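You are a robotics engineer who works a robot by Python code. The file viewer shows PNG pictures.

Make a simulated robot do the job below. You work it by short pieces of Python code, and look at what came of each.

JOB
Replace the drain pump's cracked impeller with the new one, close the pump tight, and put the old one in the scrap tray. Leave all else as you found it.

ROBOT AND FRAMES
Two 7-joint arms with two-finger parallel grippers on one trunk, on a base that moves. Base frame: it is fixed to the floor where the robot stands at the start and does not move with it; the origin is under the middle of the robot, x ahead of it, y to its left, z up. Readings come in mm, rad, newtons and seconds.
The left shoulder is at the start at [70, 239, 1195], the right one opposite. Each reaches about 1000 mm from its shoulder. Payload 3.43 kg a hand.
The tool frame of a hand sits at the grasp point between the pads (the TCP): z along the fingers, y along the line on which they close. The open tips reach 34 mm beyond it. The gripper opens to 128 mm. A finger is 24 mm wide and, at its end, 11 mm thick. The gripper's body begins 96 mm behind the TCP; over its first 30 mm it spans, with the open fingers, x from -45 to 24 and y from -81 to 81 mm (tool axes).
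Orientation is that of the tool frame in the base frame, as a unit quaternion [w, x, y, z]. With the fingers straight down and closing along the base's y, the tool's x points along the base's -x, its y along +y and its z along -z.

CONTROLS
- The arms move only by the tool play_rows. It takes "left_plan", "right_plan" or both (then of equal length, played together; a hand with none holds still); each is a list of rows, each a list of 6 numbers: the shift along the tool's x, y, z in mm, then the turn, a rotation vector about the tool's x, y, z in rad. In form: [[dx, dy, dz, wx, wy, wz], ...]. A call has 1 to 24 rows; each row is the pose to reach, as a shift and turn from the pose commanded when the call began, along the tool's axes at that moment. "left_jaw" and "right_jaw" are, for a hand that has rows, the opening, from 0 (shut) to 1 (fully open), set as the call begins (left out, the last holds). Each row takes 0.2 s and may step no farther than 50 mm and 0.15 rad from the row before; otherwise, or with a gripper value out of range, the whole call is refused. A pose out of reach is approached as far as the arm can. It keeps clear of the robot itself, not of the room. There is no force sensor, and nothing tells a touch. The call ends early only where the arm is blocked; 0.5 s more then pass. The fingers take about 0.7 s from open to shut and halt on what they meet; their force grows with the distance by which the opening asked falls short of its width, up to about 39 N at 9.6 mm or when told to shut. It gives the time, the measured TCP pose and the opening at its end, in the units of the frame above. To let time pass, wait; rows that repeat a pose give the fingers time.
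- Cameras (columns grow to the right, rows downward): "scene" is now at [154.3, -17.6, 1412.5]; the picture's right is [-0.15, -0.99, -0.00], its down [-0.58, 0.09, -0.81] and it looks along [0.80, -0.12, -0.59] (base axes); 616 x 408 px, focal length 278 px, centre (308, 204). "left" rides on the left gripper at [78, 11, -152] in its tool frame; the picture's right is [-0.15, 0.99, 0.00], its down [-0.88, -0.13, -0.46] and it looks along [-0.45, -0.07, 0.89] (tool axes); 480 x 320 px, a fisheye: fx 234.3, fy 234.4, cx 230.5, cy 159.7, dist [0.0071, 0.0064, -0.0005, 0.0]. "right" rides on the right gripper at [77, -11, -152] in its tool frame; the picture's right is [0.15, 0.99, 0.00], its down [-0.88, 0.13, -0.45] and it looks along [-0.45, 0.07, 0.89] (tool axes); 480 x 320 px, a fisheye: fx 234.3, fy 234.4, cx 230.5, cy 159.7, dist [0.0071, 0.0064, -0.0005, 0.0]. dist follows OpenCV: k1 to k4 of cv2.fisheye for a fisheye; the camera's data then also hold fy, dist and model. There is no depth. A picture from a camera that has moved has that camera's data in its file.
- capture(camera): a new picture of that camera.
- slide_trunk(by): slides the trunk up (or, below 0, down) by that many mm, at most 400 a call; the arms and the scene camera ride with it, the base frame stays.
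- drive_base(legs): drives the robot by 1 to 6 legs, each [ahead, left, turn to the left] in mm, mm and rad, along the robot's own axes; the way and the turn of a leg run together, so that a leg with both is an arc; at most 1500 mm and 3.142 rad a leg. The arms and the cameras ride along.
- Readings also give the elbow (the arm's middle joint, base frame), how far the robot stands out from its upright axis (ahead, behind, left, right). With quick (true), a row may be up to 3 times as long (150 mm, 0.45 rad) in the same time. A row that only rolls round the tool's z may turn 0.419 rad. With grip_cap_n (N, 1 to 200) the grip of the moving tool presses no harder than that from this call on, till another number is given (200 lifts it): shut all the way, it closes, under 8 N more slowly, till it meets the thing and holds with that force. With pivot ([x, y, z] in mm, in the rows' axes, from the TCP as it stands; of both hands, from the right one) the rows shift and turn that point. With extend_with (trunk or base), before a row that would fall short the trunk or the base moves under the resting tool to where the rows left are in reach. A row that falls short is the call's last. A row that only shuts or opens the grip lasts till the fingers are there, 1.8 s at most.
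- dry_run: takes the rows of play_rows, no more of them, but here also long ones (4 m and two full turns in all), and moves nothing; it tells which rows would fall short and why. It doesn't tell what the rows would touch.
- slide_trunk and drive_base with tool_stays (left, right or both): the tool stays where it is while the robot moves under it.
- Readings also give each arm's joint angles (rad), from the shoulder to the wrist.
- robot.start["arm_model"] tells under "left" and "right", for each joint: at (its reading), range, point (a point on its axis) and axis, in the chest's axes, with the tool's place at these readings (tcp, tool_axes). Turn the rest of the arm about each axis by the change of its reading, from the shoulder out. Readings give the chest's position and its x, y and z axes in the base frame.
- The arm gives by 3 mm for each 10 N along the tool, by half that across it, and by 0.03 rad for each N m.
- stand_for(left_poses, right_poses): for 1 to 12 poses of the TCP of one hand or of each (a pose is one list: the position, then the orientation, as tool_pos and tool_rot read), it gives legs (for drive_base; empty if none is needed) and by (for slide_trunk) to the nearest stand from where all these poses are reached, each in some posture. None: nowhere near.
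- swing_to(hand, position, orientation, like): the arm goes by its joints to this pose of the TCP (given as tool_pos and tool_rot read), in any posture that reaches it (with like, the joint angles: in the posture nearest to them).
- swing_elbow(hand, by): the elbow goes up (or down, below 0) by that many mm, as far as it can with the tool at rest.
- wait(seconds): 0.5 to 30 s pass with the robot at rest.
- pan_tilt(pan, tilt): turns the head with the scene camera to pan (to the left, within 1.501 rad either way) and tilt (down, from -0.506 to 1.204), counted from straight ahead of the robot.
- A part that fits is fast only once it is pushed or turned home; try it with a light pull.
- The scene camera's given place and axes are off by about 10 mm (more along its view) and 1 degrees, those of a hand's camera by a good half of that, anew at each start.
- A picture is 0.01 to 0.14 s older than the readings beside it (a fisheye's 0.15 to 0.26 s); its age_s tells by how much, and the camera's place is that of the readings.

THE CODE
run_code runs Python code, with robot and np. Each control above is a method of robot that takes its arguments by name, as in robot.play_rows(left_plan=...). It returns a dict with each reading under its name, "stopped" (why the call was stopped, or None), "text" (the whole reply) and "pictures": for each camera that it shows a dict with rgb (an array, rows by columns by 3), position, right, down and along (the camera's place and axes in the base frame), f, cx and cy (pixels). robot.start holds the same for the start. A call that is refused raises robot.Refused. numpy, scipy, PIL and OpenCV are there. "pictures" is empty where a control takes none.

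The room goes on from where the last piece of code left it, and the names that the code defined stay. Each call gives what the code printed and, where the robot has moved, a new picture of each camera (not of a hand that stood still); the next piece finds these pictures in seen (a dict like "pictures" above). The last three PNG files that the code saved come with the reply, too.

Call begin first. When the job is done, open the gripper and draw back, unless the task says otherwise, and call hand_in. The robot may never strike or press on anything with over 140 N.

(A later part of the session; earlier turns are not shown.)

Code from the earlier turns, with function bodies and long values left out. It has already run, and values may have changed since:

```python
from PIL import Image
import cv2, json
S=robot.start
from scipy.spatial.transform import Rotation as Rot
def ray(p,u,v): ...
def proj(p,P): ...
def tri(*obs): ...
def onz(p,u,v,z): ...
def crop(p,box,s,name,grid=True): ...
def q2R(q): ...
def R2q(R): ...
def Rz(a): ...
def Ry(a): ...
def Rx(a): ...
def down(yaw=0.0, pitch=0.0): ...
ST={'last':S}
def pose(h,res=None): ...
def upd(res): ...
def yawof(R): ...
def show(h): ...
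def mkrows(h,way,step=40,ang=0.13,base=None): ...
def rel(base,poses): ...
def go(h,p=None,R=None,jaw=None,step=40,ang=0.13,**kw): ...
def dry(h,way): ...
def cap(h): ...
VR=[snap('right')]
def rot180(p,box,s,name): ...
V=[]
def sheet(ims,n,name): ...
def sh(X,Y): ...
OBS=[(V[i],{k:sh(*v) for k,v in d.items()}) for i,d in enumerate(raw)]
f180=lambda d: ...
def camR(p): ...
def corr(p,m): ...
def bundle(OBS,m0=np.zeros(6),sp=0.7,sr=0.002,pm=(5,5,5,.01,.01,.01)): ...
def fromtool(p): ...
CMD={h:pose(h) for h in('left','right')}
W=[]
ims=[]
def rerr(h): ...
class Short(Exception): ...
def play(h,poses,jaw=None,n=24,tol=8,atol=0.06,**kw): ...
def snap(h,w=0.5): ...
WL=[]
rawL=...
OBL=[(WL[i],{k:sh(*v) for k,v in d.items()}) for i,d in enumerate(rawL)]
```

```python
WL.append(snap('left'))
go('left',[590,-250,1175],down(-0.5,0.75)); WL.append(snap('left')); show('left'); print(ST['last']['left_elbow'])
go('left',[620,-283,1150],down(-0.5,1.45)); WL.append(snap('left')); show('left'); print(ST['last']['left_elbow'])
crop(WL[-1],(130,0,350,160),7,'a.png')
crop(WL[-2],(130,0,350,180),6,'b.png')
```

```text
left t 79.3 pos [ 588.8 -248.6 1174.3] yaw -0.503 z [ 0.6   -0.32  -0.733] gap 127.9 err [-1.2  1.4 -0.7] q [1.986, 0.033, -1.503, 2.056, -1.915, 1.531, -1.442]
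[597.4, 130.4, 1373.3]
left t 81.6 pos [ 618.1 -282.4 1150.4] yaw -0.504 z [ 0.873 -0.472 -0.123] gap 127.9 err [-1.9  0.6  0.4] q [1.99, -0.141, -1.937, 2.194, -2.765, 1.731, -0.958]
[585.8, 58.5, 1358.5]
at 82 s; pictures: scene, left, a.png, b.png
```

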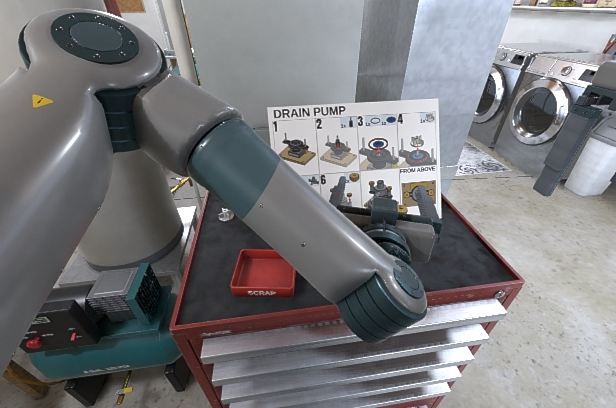

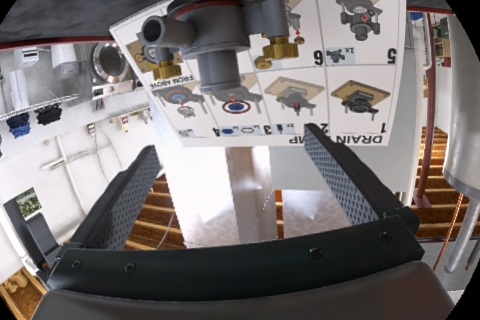

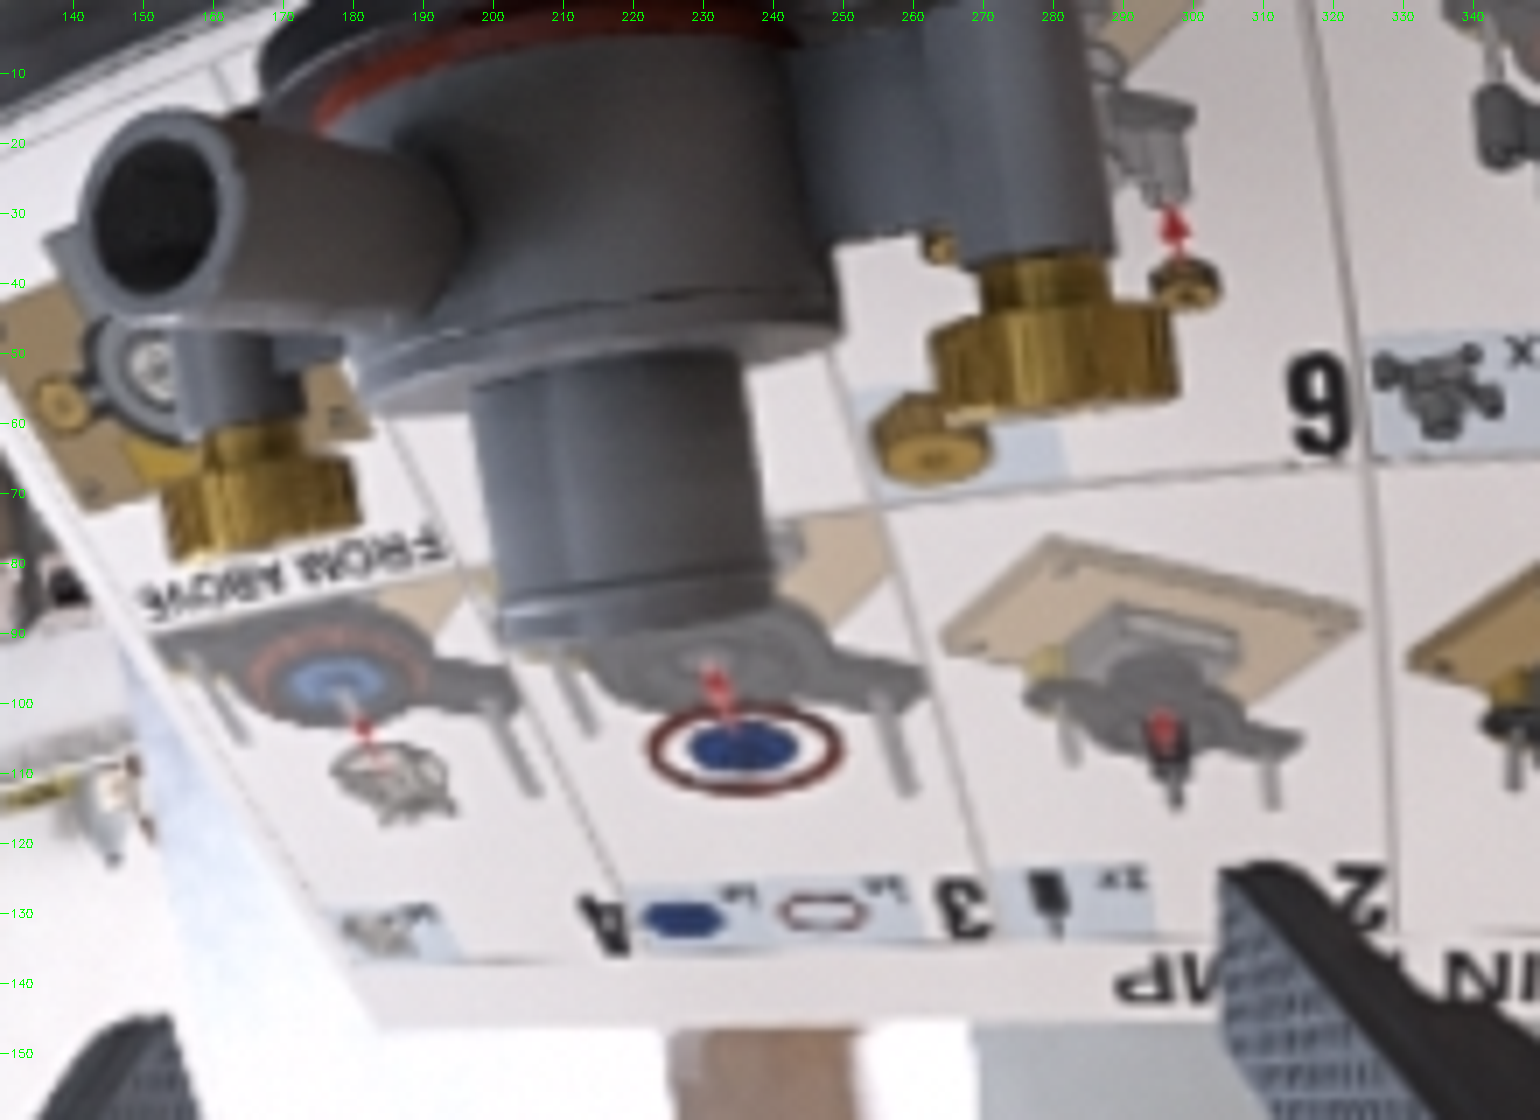

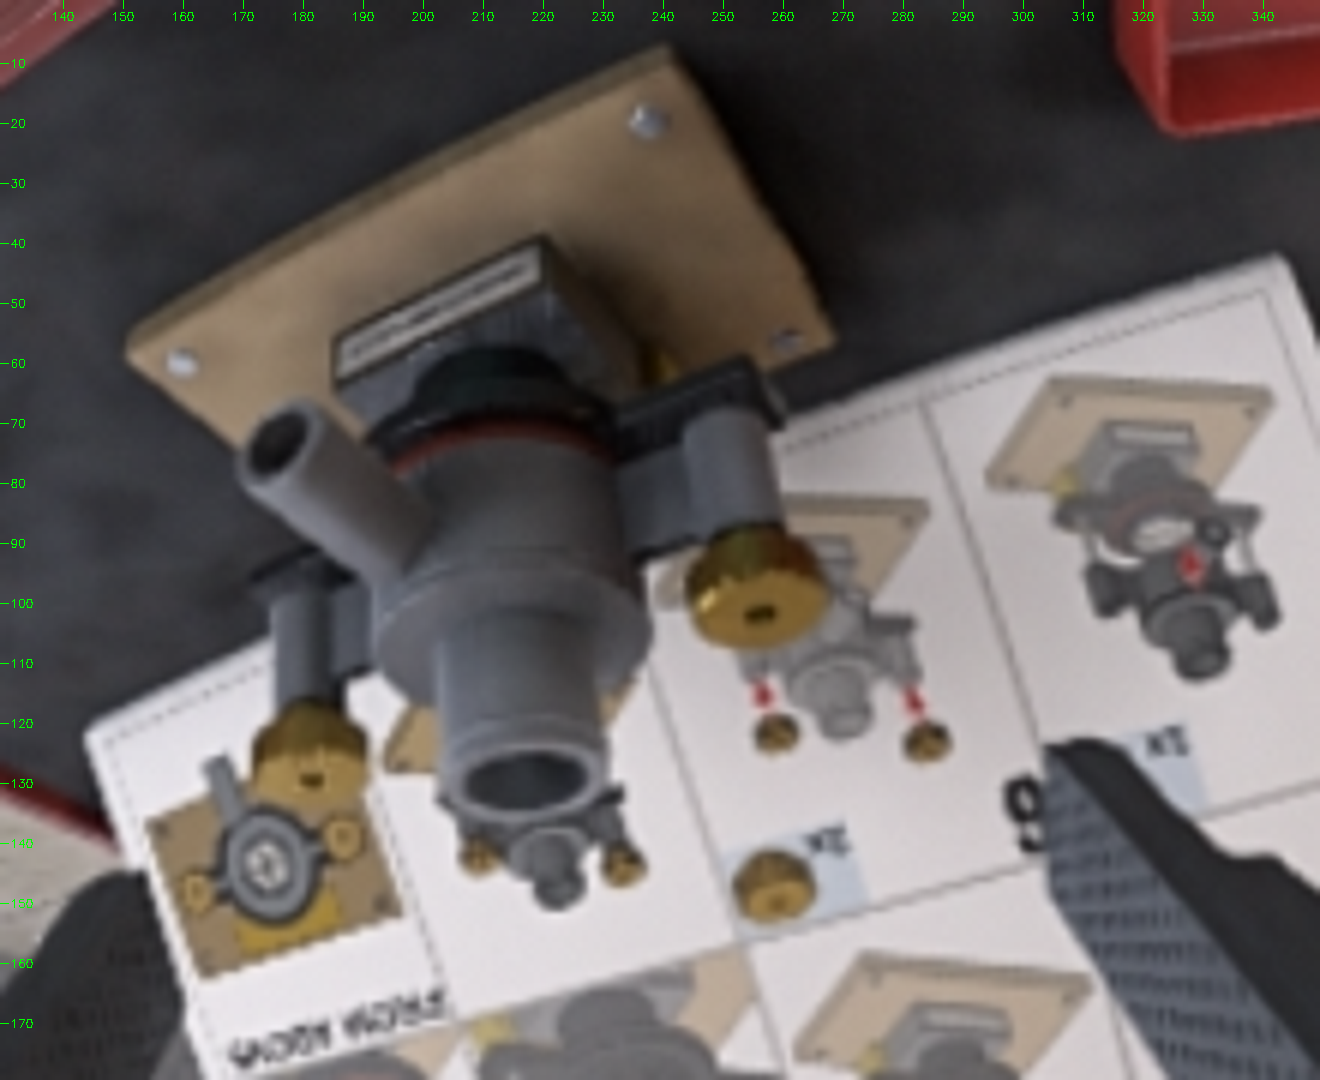

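```python
def cv_(d,x0,y0,s): return {k:(x0+x/s-.5,y0+y/s-.5) for k,(x,y) in d.items()}
OBL=OBL[:4]+[(WL[5],cv_(dict(nL=(761,614),nR=(312,780),inl=(525,778),FL=(648,121),FR=(182,362),BL=(786,340)),130,0,6)),
 (WL[6],cv_(dict(nL=(1060,406),nR=(266,542),inl=(640,624)),130,0,7))]
mL,XL,E=bundle(OBL,sp=0.5,sr=0.0015)
def rz(p,u,v,c):
    o,d=ray(p,u,v); t=((c[:2]-o[:2])@d[:2])/(d[:2]@d[:2]); P=o+t*d
    return round(float(np.linalg.norm(P[:2]-c[:2])),1),round(float(P[2]),1)
w=corr(corr(WL[6],mL),E[-1])
for nm,c,pts in [('nut',XL['nL'],[(1182,396),(1175,305),(1110,303),(1105,260),(1118,255),(938,412),(930,335),(982,312),(980,268),(960,265),(1090,20)]),
   ('body',XL['inl'],[(778,605),(775,570),(742,360),(842,328),(830,240),(497,640),(470,390),(352,412),(800,45)])]:
    print(nm,[rz(w,130+x/7-.5,y/7-.5,c) for x,y in pts])
```

```text
rms px 0.12184961593772806 mount [ 0.407 -2.368  3.517] [1.666 4.393 0.56 ] sd [0.673 0.888 2.964] [3.082 2.927 3.742]
BL [ 707.735 -246.936  974.278] [1.024 0.811 2.608]
BR [ 691.605 -373.782  972.399] [0.861 1.326 4.113]
FL [ 628.559 -236.888  974.779] [0.704 0.917 2.419]
FR [ 612.716 -363.005  973.874] [0.712 1.167 2.624]
inl [ 660.306 -305.27  1097.601] [0.37  0.378 1.002]
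nL [ 667.258 -251.845 1078.761] [0.495 0.737 1.177]
nR [ 653.588 -358.252 1078.508] [0.391 1.022 1.216]
nut [(13.6, 1078.8), (14.2, 1068.6), (7.1, 1067.7), (7.2, 1062.8), (8.7, 1062.4), (13.3, 1077.9), (13.0, 1069.1), (7.0, 1067.2), (6.5, 1062.1), (8.6, 1061.6), (9.8, 1034.9)]
body [(16.9, 1097.9), (17.1, 1093.6), (16.9, 1067.5), (29.2, 1065.4), (29.4, 1054.4), (17.5, 1096.9), (15.8, 1066.0), (30.1, 1066.3), (29.5, 1029.2)]
at 82 s; pictures: none, as the robot has not moved
```

```python
go('left',[550,-240,1150],down(-0.45,1.15)); go('left',[548,-240,1085],down(-0.45,1.15)); show('left')
YP=-0.127
go('right',[600,-420,1200],down(YP)); go('right',[653,-359,1160],down(YP),jaw=34/128); 
a=snap('right'); b=snap('left'); show('right')
crop(b,(140,90,300,260),7,'a.png'); crop(a,(150,60,330,240),6,'b.png')
```

```text
left t 83.9 pos [ 546.9 -237.  1085.1] yaw -0.451 z [ 0.823 -0.396 -0.407] gap 127.9 err [-1.1  3.   0.1] q [1.99, -0.192, -1.873, 2.351, -2.429, 1.775, -0.82]
right t 88.2 pos [ 654.3 -356.7 1159.1] yaw -0.126 z [ 0.004  0.002 -1.   ] gap 34.0 err [ 1.3  2.3 -0.9] q [-0.764, 2.478, 0.909, 1.766, 2.152, -1.384, 0.838]
at 88 s; pictures: scene, right, left, a.png, b.png
```

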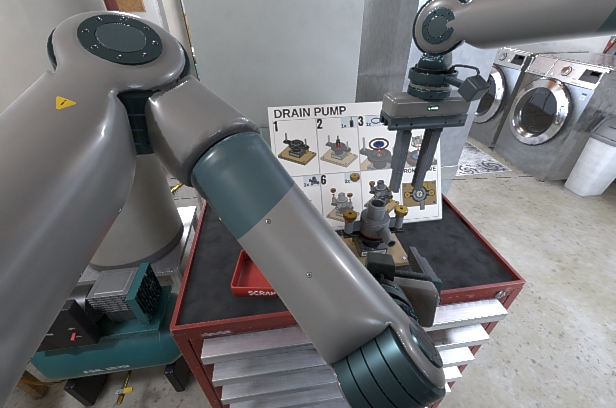

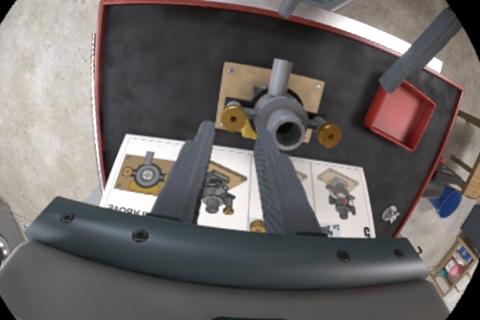

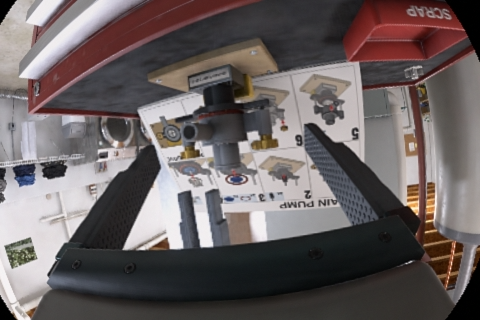

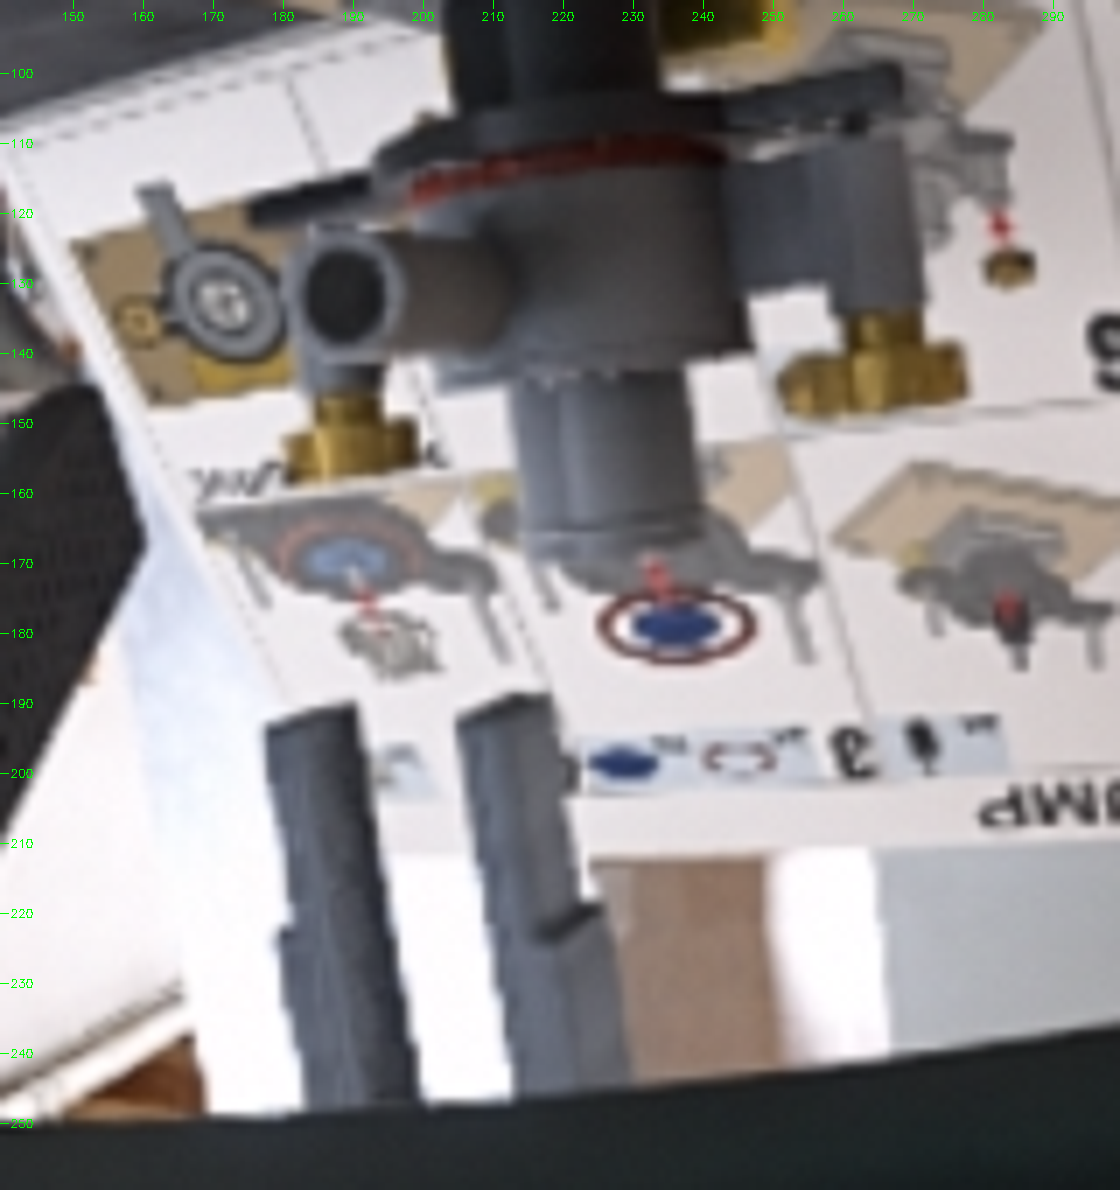

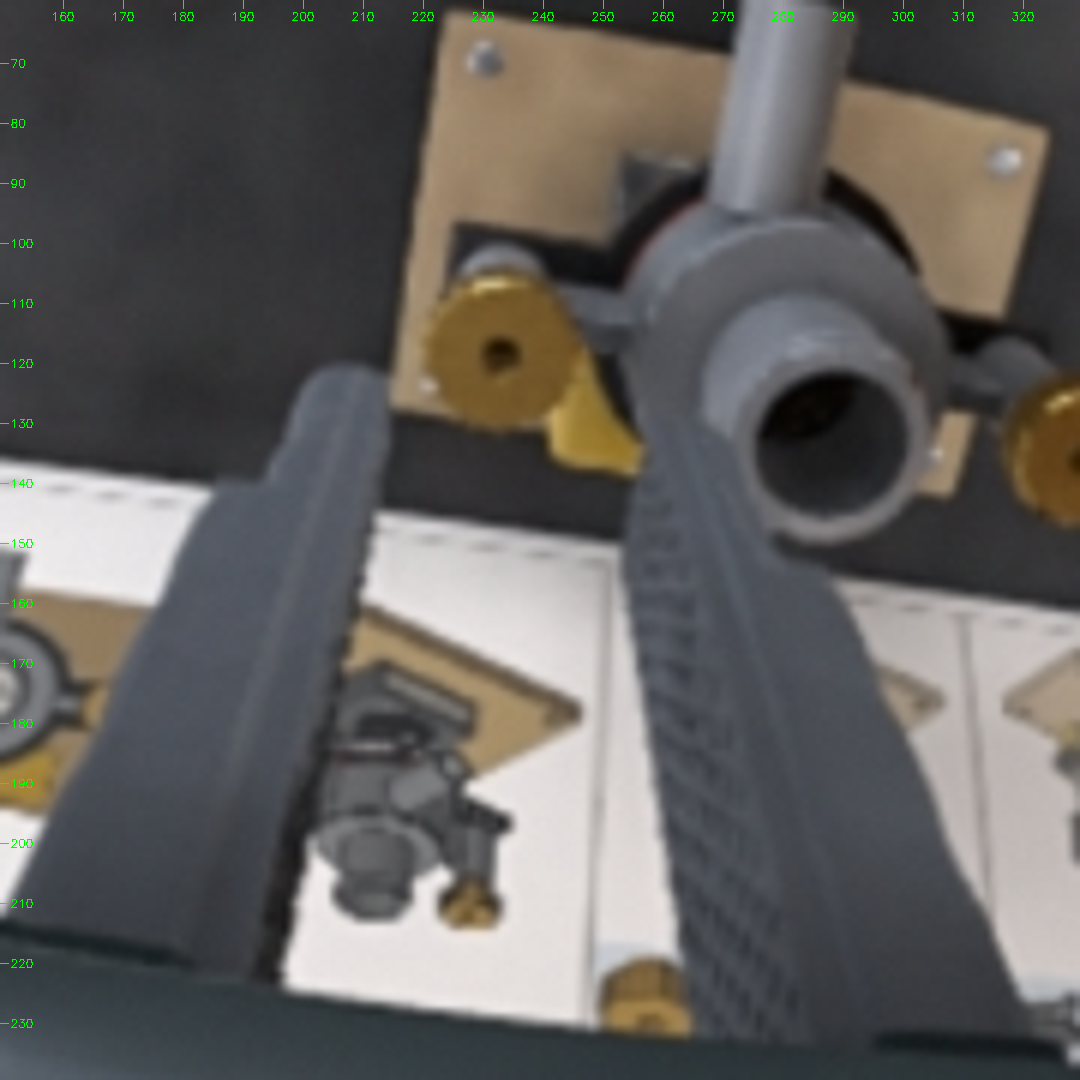

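```python
GIV={}
for h,L in (('right',V+VR+[a]),('left',WL+W+[b])):
    GIV[h]=(np.mean([p['tool'][1].T@(p['position']-p['tool'][0]) for p in L],0),Rot.from_matrix([p['tool'][1].T@camR(p) for p in L]).mean().as_matrix())
    for p in L: p['hand']=h
print(GIV)
def fuse(p):
    h=p['hand'];cp,cr=GIV[h]; t,R=p['tool']
    U,_,Vt=np.linalg.svd(camR(p)@cr.T); R2=U@Vt; Rm=Rot.from_matrix([R,R2]).mean().as_matrix()
    t2=p['position']-R2@cp
    return (t+t2)/2,Rm
def withtool(p,t,R,m=None):
    cp,cr=GIV[p['hand']]; q=dict(p); q['position']=t+R@cp; q['right'],q['down'],q['along']=(R@cr).T; q['T']=(t,R)
    return q if m is None else corr(q,m)
MT={}
MT['right'],XR,_=bundle([(withtool(p,*fuse(p)),d) for p,d in OBS],sp=0.4,sr=0.0012)
MT['left'],XL,_=bundle([(withtool(p,*fuse(p)),d) for p,d in OBL],sp=0.4,sr=0.0012)
def cal(p): return withtool(p,*fuse(p),MT[p['hand']])
def snap(h,w=0.5):
    upd(robot.wait(seconds=w)); p=cap(h); p['tool']=pose(h); p['hand']=h; p['cmd']=CMD[h]; return cal0(p)
def cal0(p):
    q=cal(p); q['raw']=p; return q
A=cal(a);B=cal(b)
print('tool',A['T'][0],'cmd',CMD['right'][0])
for k,(x,y),z in [('nR',(501,353),1078),('inl',(832,444),1097),('FR',(485,60),973),('FL',(1005,160),973)]:
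    print(k,onz(A,150+x/6-.5,60+y/6-.5,z))
print('tips',[rz(B,140+x/7-.5,90+y/7-.5,A['T'][0]) for x,y in [(268,728),(355,703),(458,720),(550,695)]])
print('nut',[rz(B,140+x/7-.5,90+y/7-.5,XL['nR']) for x,y in [(295,481),(418,465),(350,395)]])
```

```text
{'right': (array([  77.221,  -11.007, -152.989]), array([[ 0.147, -0.88 , -0.451],
       [ 0.989,  0.131,  0.067],
       [-0.   , -0.456,  0.89 ]])), 'left': (array([  77.387,   11.668, -151.608]), array([[-0.147, -0.881, -0.451],
       [ 0.989, -0.131, -0.067],
       [ 0.   , -0.456,  0.89 ]]))}
rms px 0.20538779795048928 mount [-0.922  2.866  6.827] [  3.94  -13.389  -7.067] sd [0.38  0.699 0.818] [2.067 1.647 2.3  ]
BL [ 707.347 -246.391  972.072] [0.489 0.539 2.214]
BR [ 690.802 -373.655  973.97 ] [0.404 0.424 1.941]
FL [ 628.055 -236.192  971.899] [0.38  0.493 1.889]
FR [ 611.326 -363.604  973.339] [0.371 0.419 1.841]
inl [ 659.392 -304.925 1096.507] [0.232 0.207 1.164]
nL [ 666.404 -251.335 1077.683] [0.3   0.341 1.239]
nR [ 652.432 -358.874 1077.666] [0.257 0.288 1.216]
rms px 0.12291738562922654 mount [-0.01  -2.622  1.58 ] [ 0.81   6.138 -0.325] sd [0.635 0.852 2.76 ] [2.975 2.748 3.534]
BL [ 707.603 -246.41   973.244] [0.939 0.755 2.428]
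BR [ 691.534 -374.136  972.363] [0.799 1.229 3.943]
FL [ 627.889 -236.371  973.62 ] [0.661 0.848 2.234]
FR [ 612.19  -363.52   972.781] [0.664 1.079 2.439]
inl [ 660.03  -305.344 1097.367] [0.32  0.324 0.905]
nL [ 666.958 -251.396 1078.29 ] [0.443 0.685 1.075]
nR [ 653.321 -358.753 1078.188] [0.343 0.936 1.111]
tool [ 654.977 -357.205 1159.474] cmd [ 653. -359. 1160.]
nR [ 652.207 -358.504 1078.   ]
inl [ 659.625 -304.505 1097.   ]
FR [ 611.873 -363.58   973.   ]
FL [ 628.04  -235.552  973.   ]
tips [(26.8, 1124.6), (8.8, 1122.4), (11.1, 1128.8), (30.1, 1126.3)]
nut [(12.0, 1076.9), (12.6, 1077.2), (1.1, 1061.6)]
at 88 s; pictures: none, as the robot has not moved
```

```python
NR=np.array([652.5,-358.7]);NL=np.array([666.5,-251.3]);PC=(NR+NL)/2
def trim(h,p,g=1.0):
    CMD[h]=(CMD[h][0]+g*(p['T'][0]-CMD[h][0]),CMD[h][1])
def roll(h,dyaw,jaw=None,step=0.4,**kw):
    p,R=CMD[h]; n=max(1,int(np.ceil(abs(dyaw)/step)))
    return play(h,[(p,R@Rz(-dyaw*(i+1)/n)) for i in range(n)],jaw,**kw)
def circ(c,r,z,n=60):
    t=np.linspace(0,2*np.pi,n); return np.c_[c[0]+r*np.cos(t),c[1]+r*np.sin(t),np.full(n,z)]
def view(p,P,half,s,name=None,curves=(),flip=False):
    u,v=proj(p,P); x0,y0=int(u-half),int(v-half)
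    im=crop(p,(x0,y0,x0+2*half,y0+2*half),s,None,not flip).copy()
    for c in curves:
        uv=(proj(p,c)-[x0,y0]+.5)*s
        for q in uv: cv2.circle(im,(int(round(q[0])),int(round(q[1]))),1,(0,255,255),-1)
    if flip: im=im[::-1,::-1].copy()
    if name: Image.fromarray(im).save(name)
    return im
trim('right',A)
go('right',[*NR,1150],jaw=38/128); roll('right',-2.05-YP)
go('right',[*NR,1117],step=15); A=snap('right');B=snap('left'); show('right'); print(A['T'][0])
sheet([view(A,[*NR,1078],45,8,None,[circ(NR,13.5,1078),circ(NR,2.5,1078,12)]),view(B,[*NR,1078],45,8,flip=True)],2,'a.png')
```

```text
right t 92.8 pos [ 651.2 -357.7 1116.1] yaw -2.052 z [-0.     0.004 -1.   ] gap 38.0 err [-1.3  1.  -0.9] q [-0.735, 2.512, 0.756, 1.827, 2.169, -1.225, 2.744]
[ 650.456 -358.156 1116.137]
at 93 s; pictures: scene, right, a.png
```

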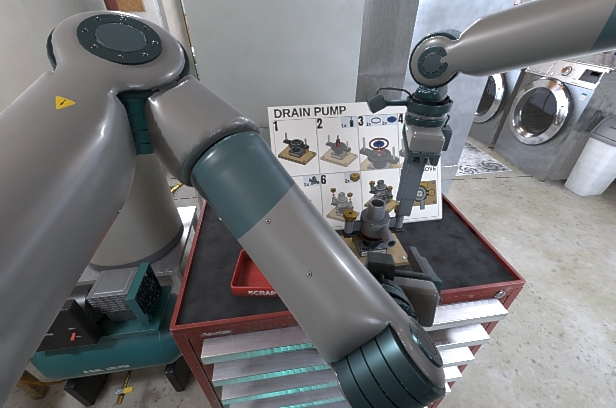

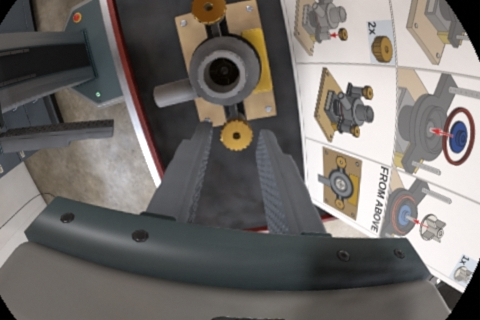

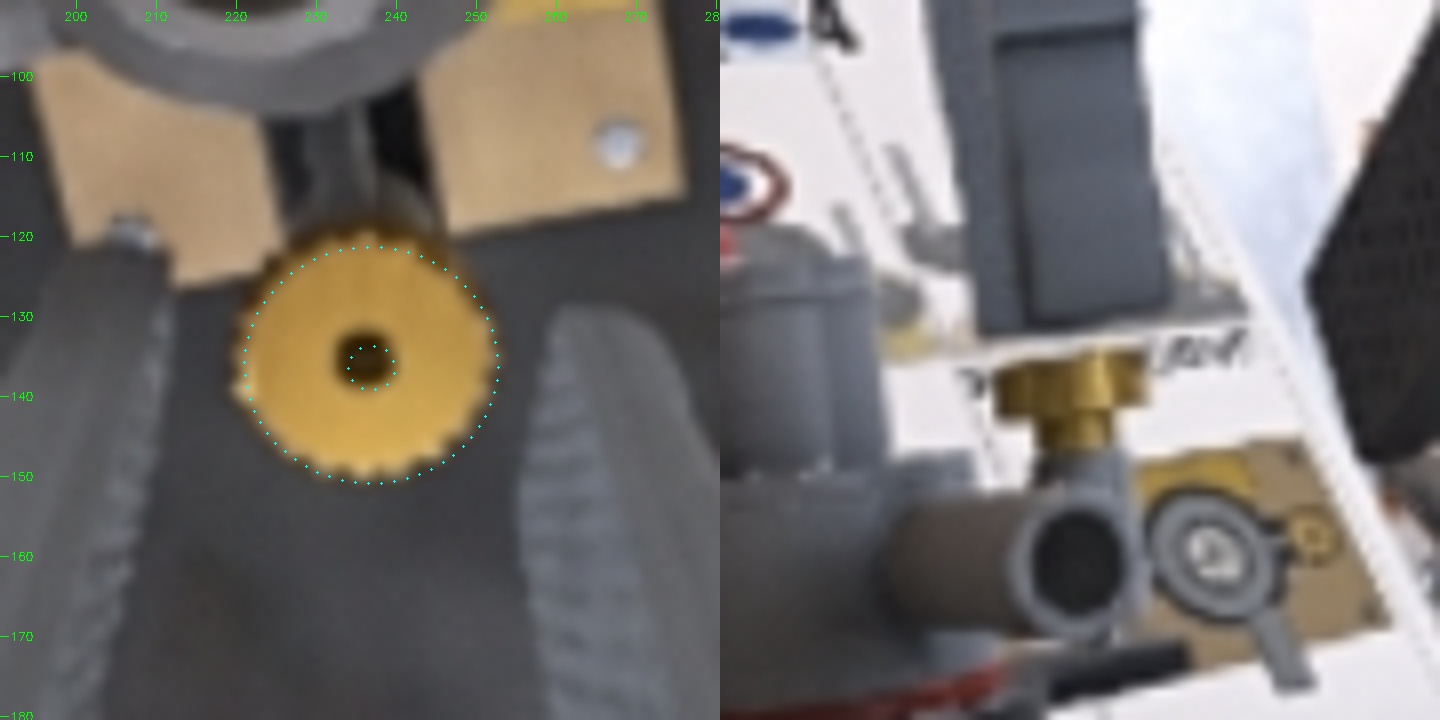

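```python
from scipy import ndimage as ndi
def hole(p,P,r=7):
    u,v=proj(p,P); g=p['rgb'].astype(float)[...,:2].mean(2)
    yy,xx=np.mgrid[:g.shape[0],:g.shape[1]]
    gs=ndi.gaussian_filter(g,1.5); m=np.hypot(xx-u,yy-v)<r
    i=np.argmin(np.where(m,gs,1e9)); v,u=np.unravel_index(i,g.shape)
    for _ in range(4):
        d=np.hypot(xx-u,yy-v); bg=np.median(g[(d>5.5)&(d<8)]); lo=g[d<3].min()
        w=np.clip((bg-g)/(bg-lo+1e-6)-0.15,0,0.45)*(d<6); u,v=(w*xx).sum()/w.sum(),(w*yy).sum()/w.sum()
    return u,v
def nutoff(p,c,z=1078):
    u,v=hole(p,[*c,z]); P=onz(p,u,v,z); t,R=p['T']; ax=t+R[:,2]*(z-t[2])/R[2,2]
    return P,(P-ax)[:2],(u,v)
T=[A]
for i in range(5):
    roll('right',1.08); T.append(snap('right'))
for t in T:
    P,o,uv=nutoff(t,NR); print('yaw %.2f'%yawof(t['T'][1]),t['T'][0],t['T'][1][:2,2],P[:2],o,np.array(uv))
show('right')
```

```text
yaw -2.05 [ 650.456 -358.156 1116.137] [-0.001  0.004] [ 652.174 -357.498] [1.738 0.507] [236.069 135.317]
yaw -0.97 [ 650.483 -359.503 1115.795] [0.004 0.003] [ 651.936 -359.101] [1.303 0.303] [235.681 137.335]
yaw 0.11 [ 650.657 -359.704 1116.246] [-0.001  0.003] [ 651.658 -358.912] [1.041 0.679] [234.779 137.695]
yaw 1.19 [ 651.195 -359.105 1116.159] [-0.002 -0.   ] [ 651.921 -358.772] [0.809 0.34 ] [233.49  137.005]
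yaw 2.27 [ 650.856 -360.042 1116.035] [-0.001  0.003] [ 652.438 -358.771] [1.605 1.168] [232.049 136.011]
yaw -2.94 [ 650.114 -359.897 1116.207] [-0.     0.001] [ 652.564 -358.219] [2.456 1.638] [233.535 133.264]
right t 102.0 pos [ 650.8 -360.5 1115.8] yaw -2.935 z [-0.     0.002 -1.   ] gap 38.0 err [-1.7 -1.8 -1.2] q [-0.993, 2.372, 1.173, 1.831, 1.963, -1.494, -2.508]
at 102 s; pictures: scene, right
```

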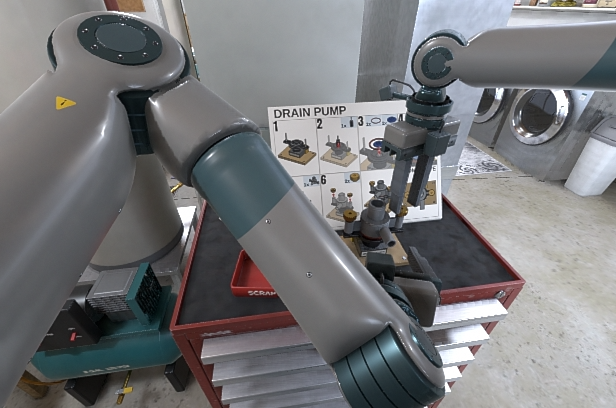

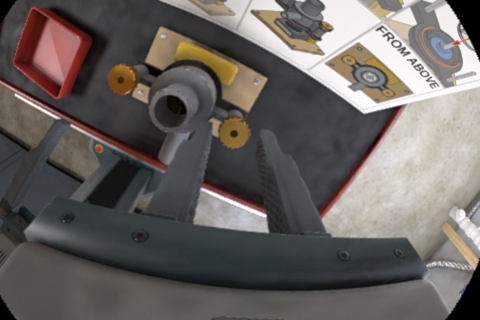

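```python
NR=np.array([652.1,-358.6])
CMD['right']=(np.array([650.6,-359.4,1116.1]),CMD['right'][1])
go('right',[*NR,1116]); roll('right',-5.4)
go('right',[*NR,1103.3],step=6); A0=snap('right');B0=snap('left'); print(A0['T'][0],nutoff(A0,NR))
def jaw(h,mm,n=3,**kw):
    r=play(h,[CMD[h]]*n,jaw=mm/128,**kw); return r[h+'_finger_gap']
print('gap',jaw('right',0,5)); A1=snap('right');B1=snap('left'); show('right'); print(A1['T'][0],nutoff(A1,NR))
def screw(h,dyaw,dz,step=0.14,**kw):
    p,R=CMD[h]; n=max(1,int(np.ceil(abs(dyaw)/step)))
    return play(h,[(p+[0,0,dz*(i+1)/n],R@Rz(-dyaw*(i+1)/n)) for i in range(n)],**kw)
screw('right',1.5,0.3,step=0.1); A2=snap('right');B2=snap('left'); show('right'); print(A2['T'][0],nutoff(A2,NR))
sheet([view(x,[*NR,1078],35,8) for x in (A0,A1,A2)]+[view(x,[*NR,1070],35,8,flip=True) for x in (B0,B1,B2)],3,'a.png')
```

```text
[ 651.722 -358.469 1103.474] (array([ 652.626, -357.454, 1078.   ]), array([0.884, 1.028]), (np.float64(234.9596262054559), np.float64(140.7151459308145)))
gap 24.5
right t 110.5 pos [ 652.2 -358.3 1103.2] yaw -2.050 z [ 0.  0. -1.] gap 24.5 err [ 0.1  0.3 -0.1] q [-0.747, 2.517, 0.742, 1.836, 2.155, -1.199, 2.749]
[ 651.968 -358.48  1103.299] (array([ 652.411, -357.428, 1078.   ]), array([0.453, 1.03 ]), (np.float64(234.44753574501794), np.float64(140.95514104055297)))
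right t 114.9 pos [ 652.8 -359.4 1104.7] yaw -0.549 z [ 0.004 -0.001 -1.   ] gap 24.5 err [ 0.7 -0.8  1.1] q [-0.89, 2.421, 0.981, 1.838, 2.023, -1.356, 1.342]
[ 652.52  -359.406 1105.135] (array([ 652.018, -359.257, 1078.   ]), array([-0.587,  0.156]), (np.float64(234.2228720204925), np.float64(140.68778311723165)))
at 115 s; pictures: scene, right, a.png
```

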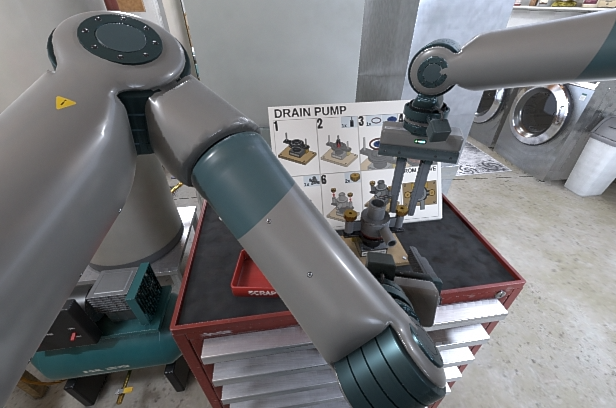

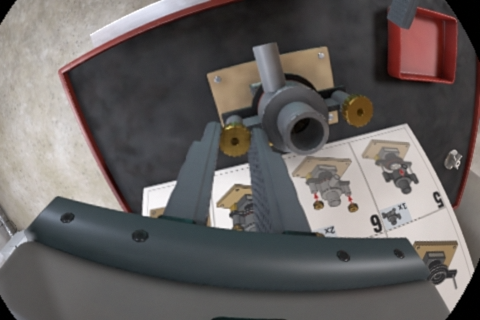

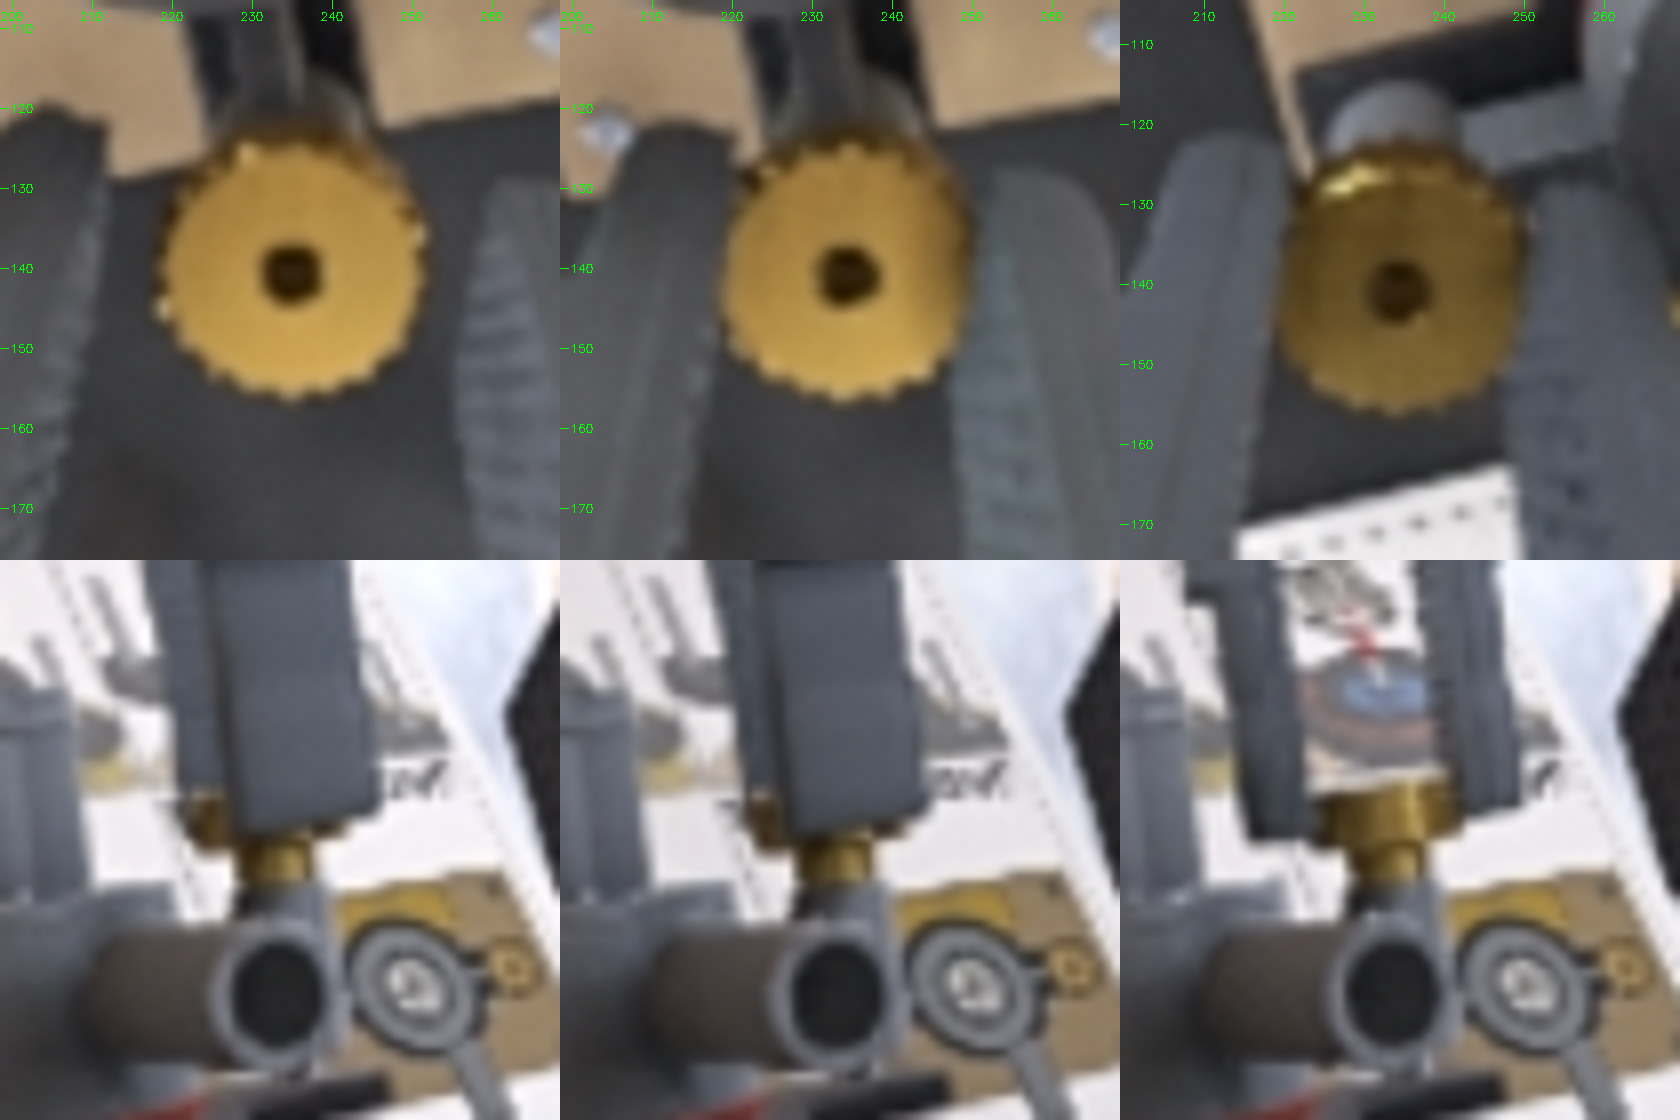

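```python
def rect(p,c,z0=1050,z1=1105,w=25,s=8,ref=None,name=None):
    ref=ref or p
    d=np.r_[c[:2]-ref['position'][:2],0]; d/=np.linalg.norm(d); r_=np.array([d[1],-d[0],0])
    zz,xx=np.meshgrid(np.arange(z1,z0,-1/s),np.arange(-w,w,1/s),indexing='ij')
    P=np.r_[c[:2],0]+xx[...,None]*r_+zz[...,None]*np.array([0,0,1.])
    uv=proj(ref,P).astype(np.float32)
    im=cv2.remap(p['rgb'],uv[...,0],uv[...,1],cv2.INTER_CUBIC)
    for z in range(int(np.ceil(z0/5)*5),int(z1),5):
        y=int((z1-z)*s); cv2.line(im,(0,y),(10,y),(0,255,0),1); cv2.putText(im,str(z),(12,y+4),0,.38,(0,255,0),1)
    for x in range(-int(w//5)*5,int(w),5):
        X_=int((x+w)*s); cv2.line(im,(X_,0),(X_,14 if x==0 else 6),(0,255,0),1)
    if name: Image.fromarray(im).save(name)
    return im
screw('right',3.14,1.2,step=0.14); A3=snap('right');B3=snap('left'); show('right'); print(A3['T'][0],nutoff(A3,NR))
sheet([rect(x,NR,ref=B0) for x in (B,B2,B3)],3,'a.png')
```

```text
right t 120.9 pos [ 651.6 -358.6 1104.7] yaw 2.590 z [-0.001  0.004 -1.   ] gap 24.5 err [-0.5  0.  -0.1] q [-0.979, 2.384, 1.115, 1.834, 1.972, -1.442, -1.763]
[ 652.247 -358.423 1104.574] (array([ 654.117, -359.46 , 1078.   ]), array([ 1.93 , -1.141]), (np.float64(234.7033884800883), np.float64(139.08939881612702)))
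at 121 s; pictures: scene, right, a.png
```

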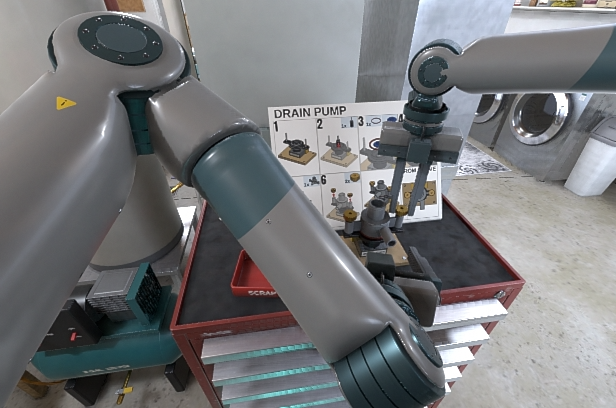

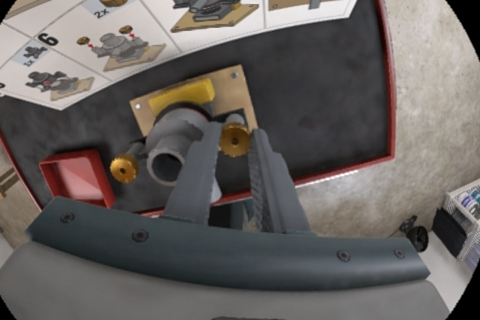

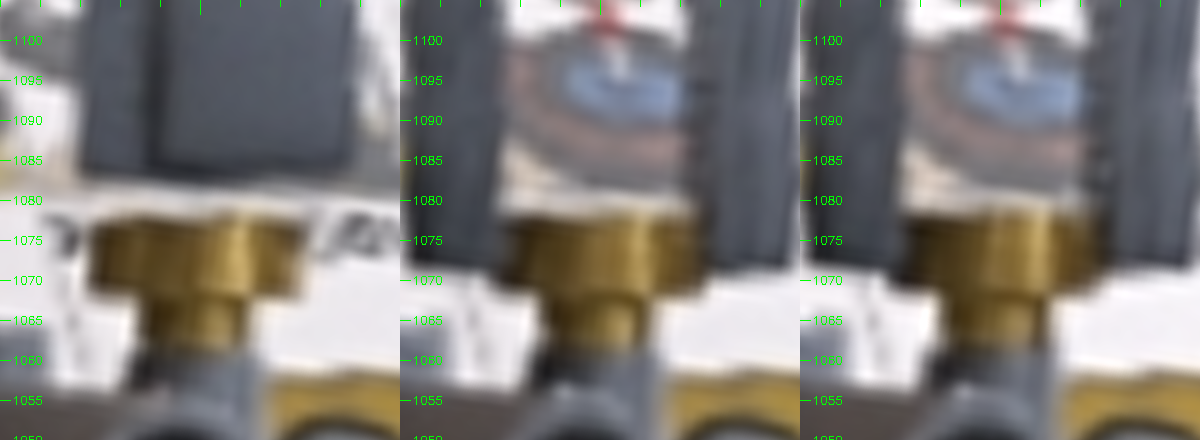

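```python
def rect0(p,c,z0,z1,w,s,ref):
    d=np.r_[c[:2]-ref['position'][:2],0]; d/=np.linalg.norm(d); r_=np.array([d[1],-d[0],0])
    zz,xx=np.meshgrid(np.arange(z1,z0,-1/s),np.arange(-w,w,1/s),indexing='ij')
    P=np.r_[c[:2],0]+xx[...,None]*r_+zz[...,None]*np.array([0,0,1.])
    uv=proj(ref,P).astype(np.float32)
    return cv2.remap(p['rgb'].astype(np.float32),uv[...,0],uv[...,1],cv2.INTER_CUBIC),zz[:,0],xx[0]
def shift(p,ref,box):
    x0,y0,x1,y1=box
    g=lambda q:cv2.GaussianBlur(q['rgb'].astype(np.float32).mean(2),(0,0),0.8)[y0:y1,x0:x1]
    M=np.eye(2,3,dtype=np.float32); _,M=cv2.findTransformECC(g(ref),g(p),M,cv2.MOTION_TRANSLATION,(3,100,1e-6),None,1); return M[:,2]
def reg(p,ref,box=(170,70,270,135)):
    s=shift(p,ref,box); q=dict(ref); q['rgb']=p['rgb']; q['cx']=ref['cx']+s[0]; q['cy']=ref['cy']+s[1]; return q
def nutz(p,c,ref):
    q=reg(p,ref); im,z,x=rect0(q,c,1050,1110,20,10,q)
    br=(im[...,0]-im[...,2])/(im.sum(2)+30); pr=br[:,(x>-4)&(x<4)].mean(1)
    pk=pr[(z>1064)&(z<1085)].max(); i=np.argmax(pr*((z>1064)&(z<1085))); m=pr>pk*0.45
    a=i
    while a>0 and m[a]:a-=1
    b=i
    while b<len(z)-1 and m[b]:b+=1
    return round(z[a],2),round(z[b],2)
for x in (B,B0,B1,B2,B3): print(shift(x,B0,(170,70,270,135)),nutz(x,NR,B0))
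def knurl(p,c,z=1078):
    P,_,_=nutoff(p,c,z); t=np.linspace(0,2*np.pi,360,endpoint=False); rr=np.arange(10,16,0.1)
    Q=P+rr[:,None,None]*np.stack([np.cos(t),np.sin(t),0*t],-1)[None]
    uv=proj(p,Q).astype(np.float32); return cv2.resize(cv2.remap(p['rgb'],uv[...,0],uv[...,1],cv2.INTER_CUBIC),None,fx=4,fy=2)
sheet([knurl(x,NR) for x in (T[2],T[4],A0,A1,A2,A3)],1,'a.png')
sheet([view(x,[*NR,1078],22,12) for x in (A1,A2,A3)],3,'b.png')
```

```text
[-0.015  0.011] (np.float64(1077.3), np.float64(1061.5))
[ 0. -0.] (np.float64(1069.7), np.float64(1061.1))
[ 0.027 -0.028] (np.float64(1069.7), np.float64(1061.2))
[-0.216  0.114] (np.float64(1077.6), np.float64(1061.6))
[-0.164 -0.014] (np.float64(1078.2), np.float64(1062.2))
at 121 s; pictures: a.png, b.png
```

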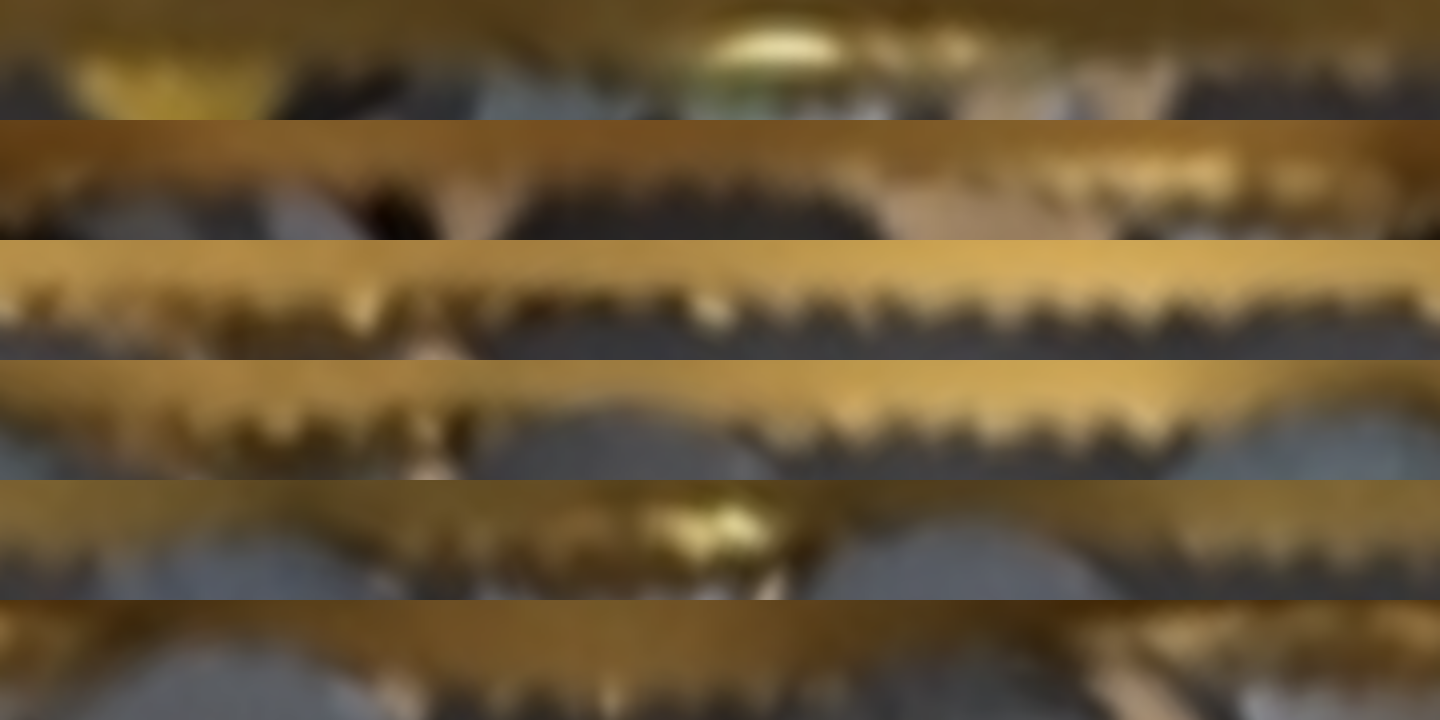

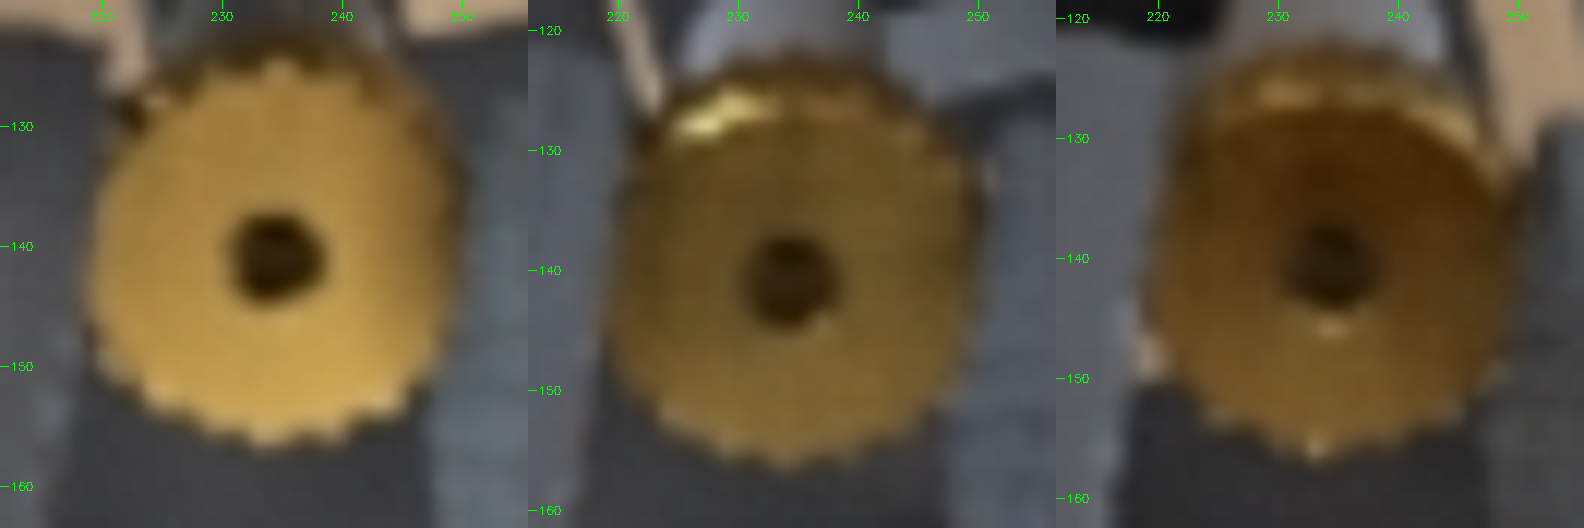

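```python
Y0=-2.05;SW=5.4;PITCH=1.0
def setyaw(h,y,cur,**kw): return roll(h,y-cur,**kw)
def pulltest(c,ref,d=2.5):
    b1=snap('left'); z1=nutz(b1,c,ref)
    go('right',CMD['right'][0]+[0,0,d],step=1.3); b2=snap('left'); z2=nutz(b2,c,ref); t2=pose('right')[0]
    go('right',CMD['right'][0]-[0,0,d],step=1.3)
    return b1,b2,z1,z2,t2
screw('right',Y0+SW-2.59,0.0)
turn=SW; LOG=[]
def unstroke(c,turn,ref):
    jaw('right',37,3)
    z=1103.0+turn/2/np.pi*PITCH
    go('right',[*c,z+1]); roll('right',-SW); go('right',[*c,z]); g=jaw('right',0,5)
    screw('right',SW,SW/2/np.pi*PITCH); turn+=SW
    a=snap('right'); b1,b2,z1,z2,t2=pulltest(c,ref)
    print('turns %.2f gap %.1f'%(turn/2/np.pi,g),ST['last']['right_finger_gap'],'z',z1,z2,'tool',a['T'][0],t2[2],np.array(hole(a,[*c,z-25]))); LOG.append((turn,a,b1,b2))
    return turn,z2[1]-z1[1]
b1,b2,z1,z2,t2=pulltest(NR,B0); print(z1,z2,t2)
if z2[1]-z1[1]<1.2:
    turn,d=unstroke(NR,turn,B0)
    if d<1.2: turn,d=unstroke(NR,turn,B0)
sheet([rect(x,NR,ref=reg(x,B0)) for l_ in LOG for x in l_[2:]],4,'a.png')
```

```text
(np.float64(1071.1), np.float64(1062.2)) (np.float64(1071.1), np.float64(1062.2)) [ 651.4 -359.1 1104.9]
turns 1.72 gap 24.2 24.2 z (np.float64(1072.3), np.float64(1062.7)) (np.float64(1072.2), np.float64(1063.0)) tool [ 652.432 -358.765 1105.58 ] 1105.7 [234.349 141.106]
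turns 2.58 gap 24.7 24.7 z (np.float64(1073.2), np.float64(1063.9)) (np.float64(1073.1), np.float64(1064.1)) tool [ 651.68  -357.865 1106.257] 1106.4 [234.517 141.127]
at 161 s; pictures: scene, right, a.png
```

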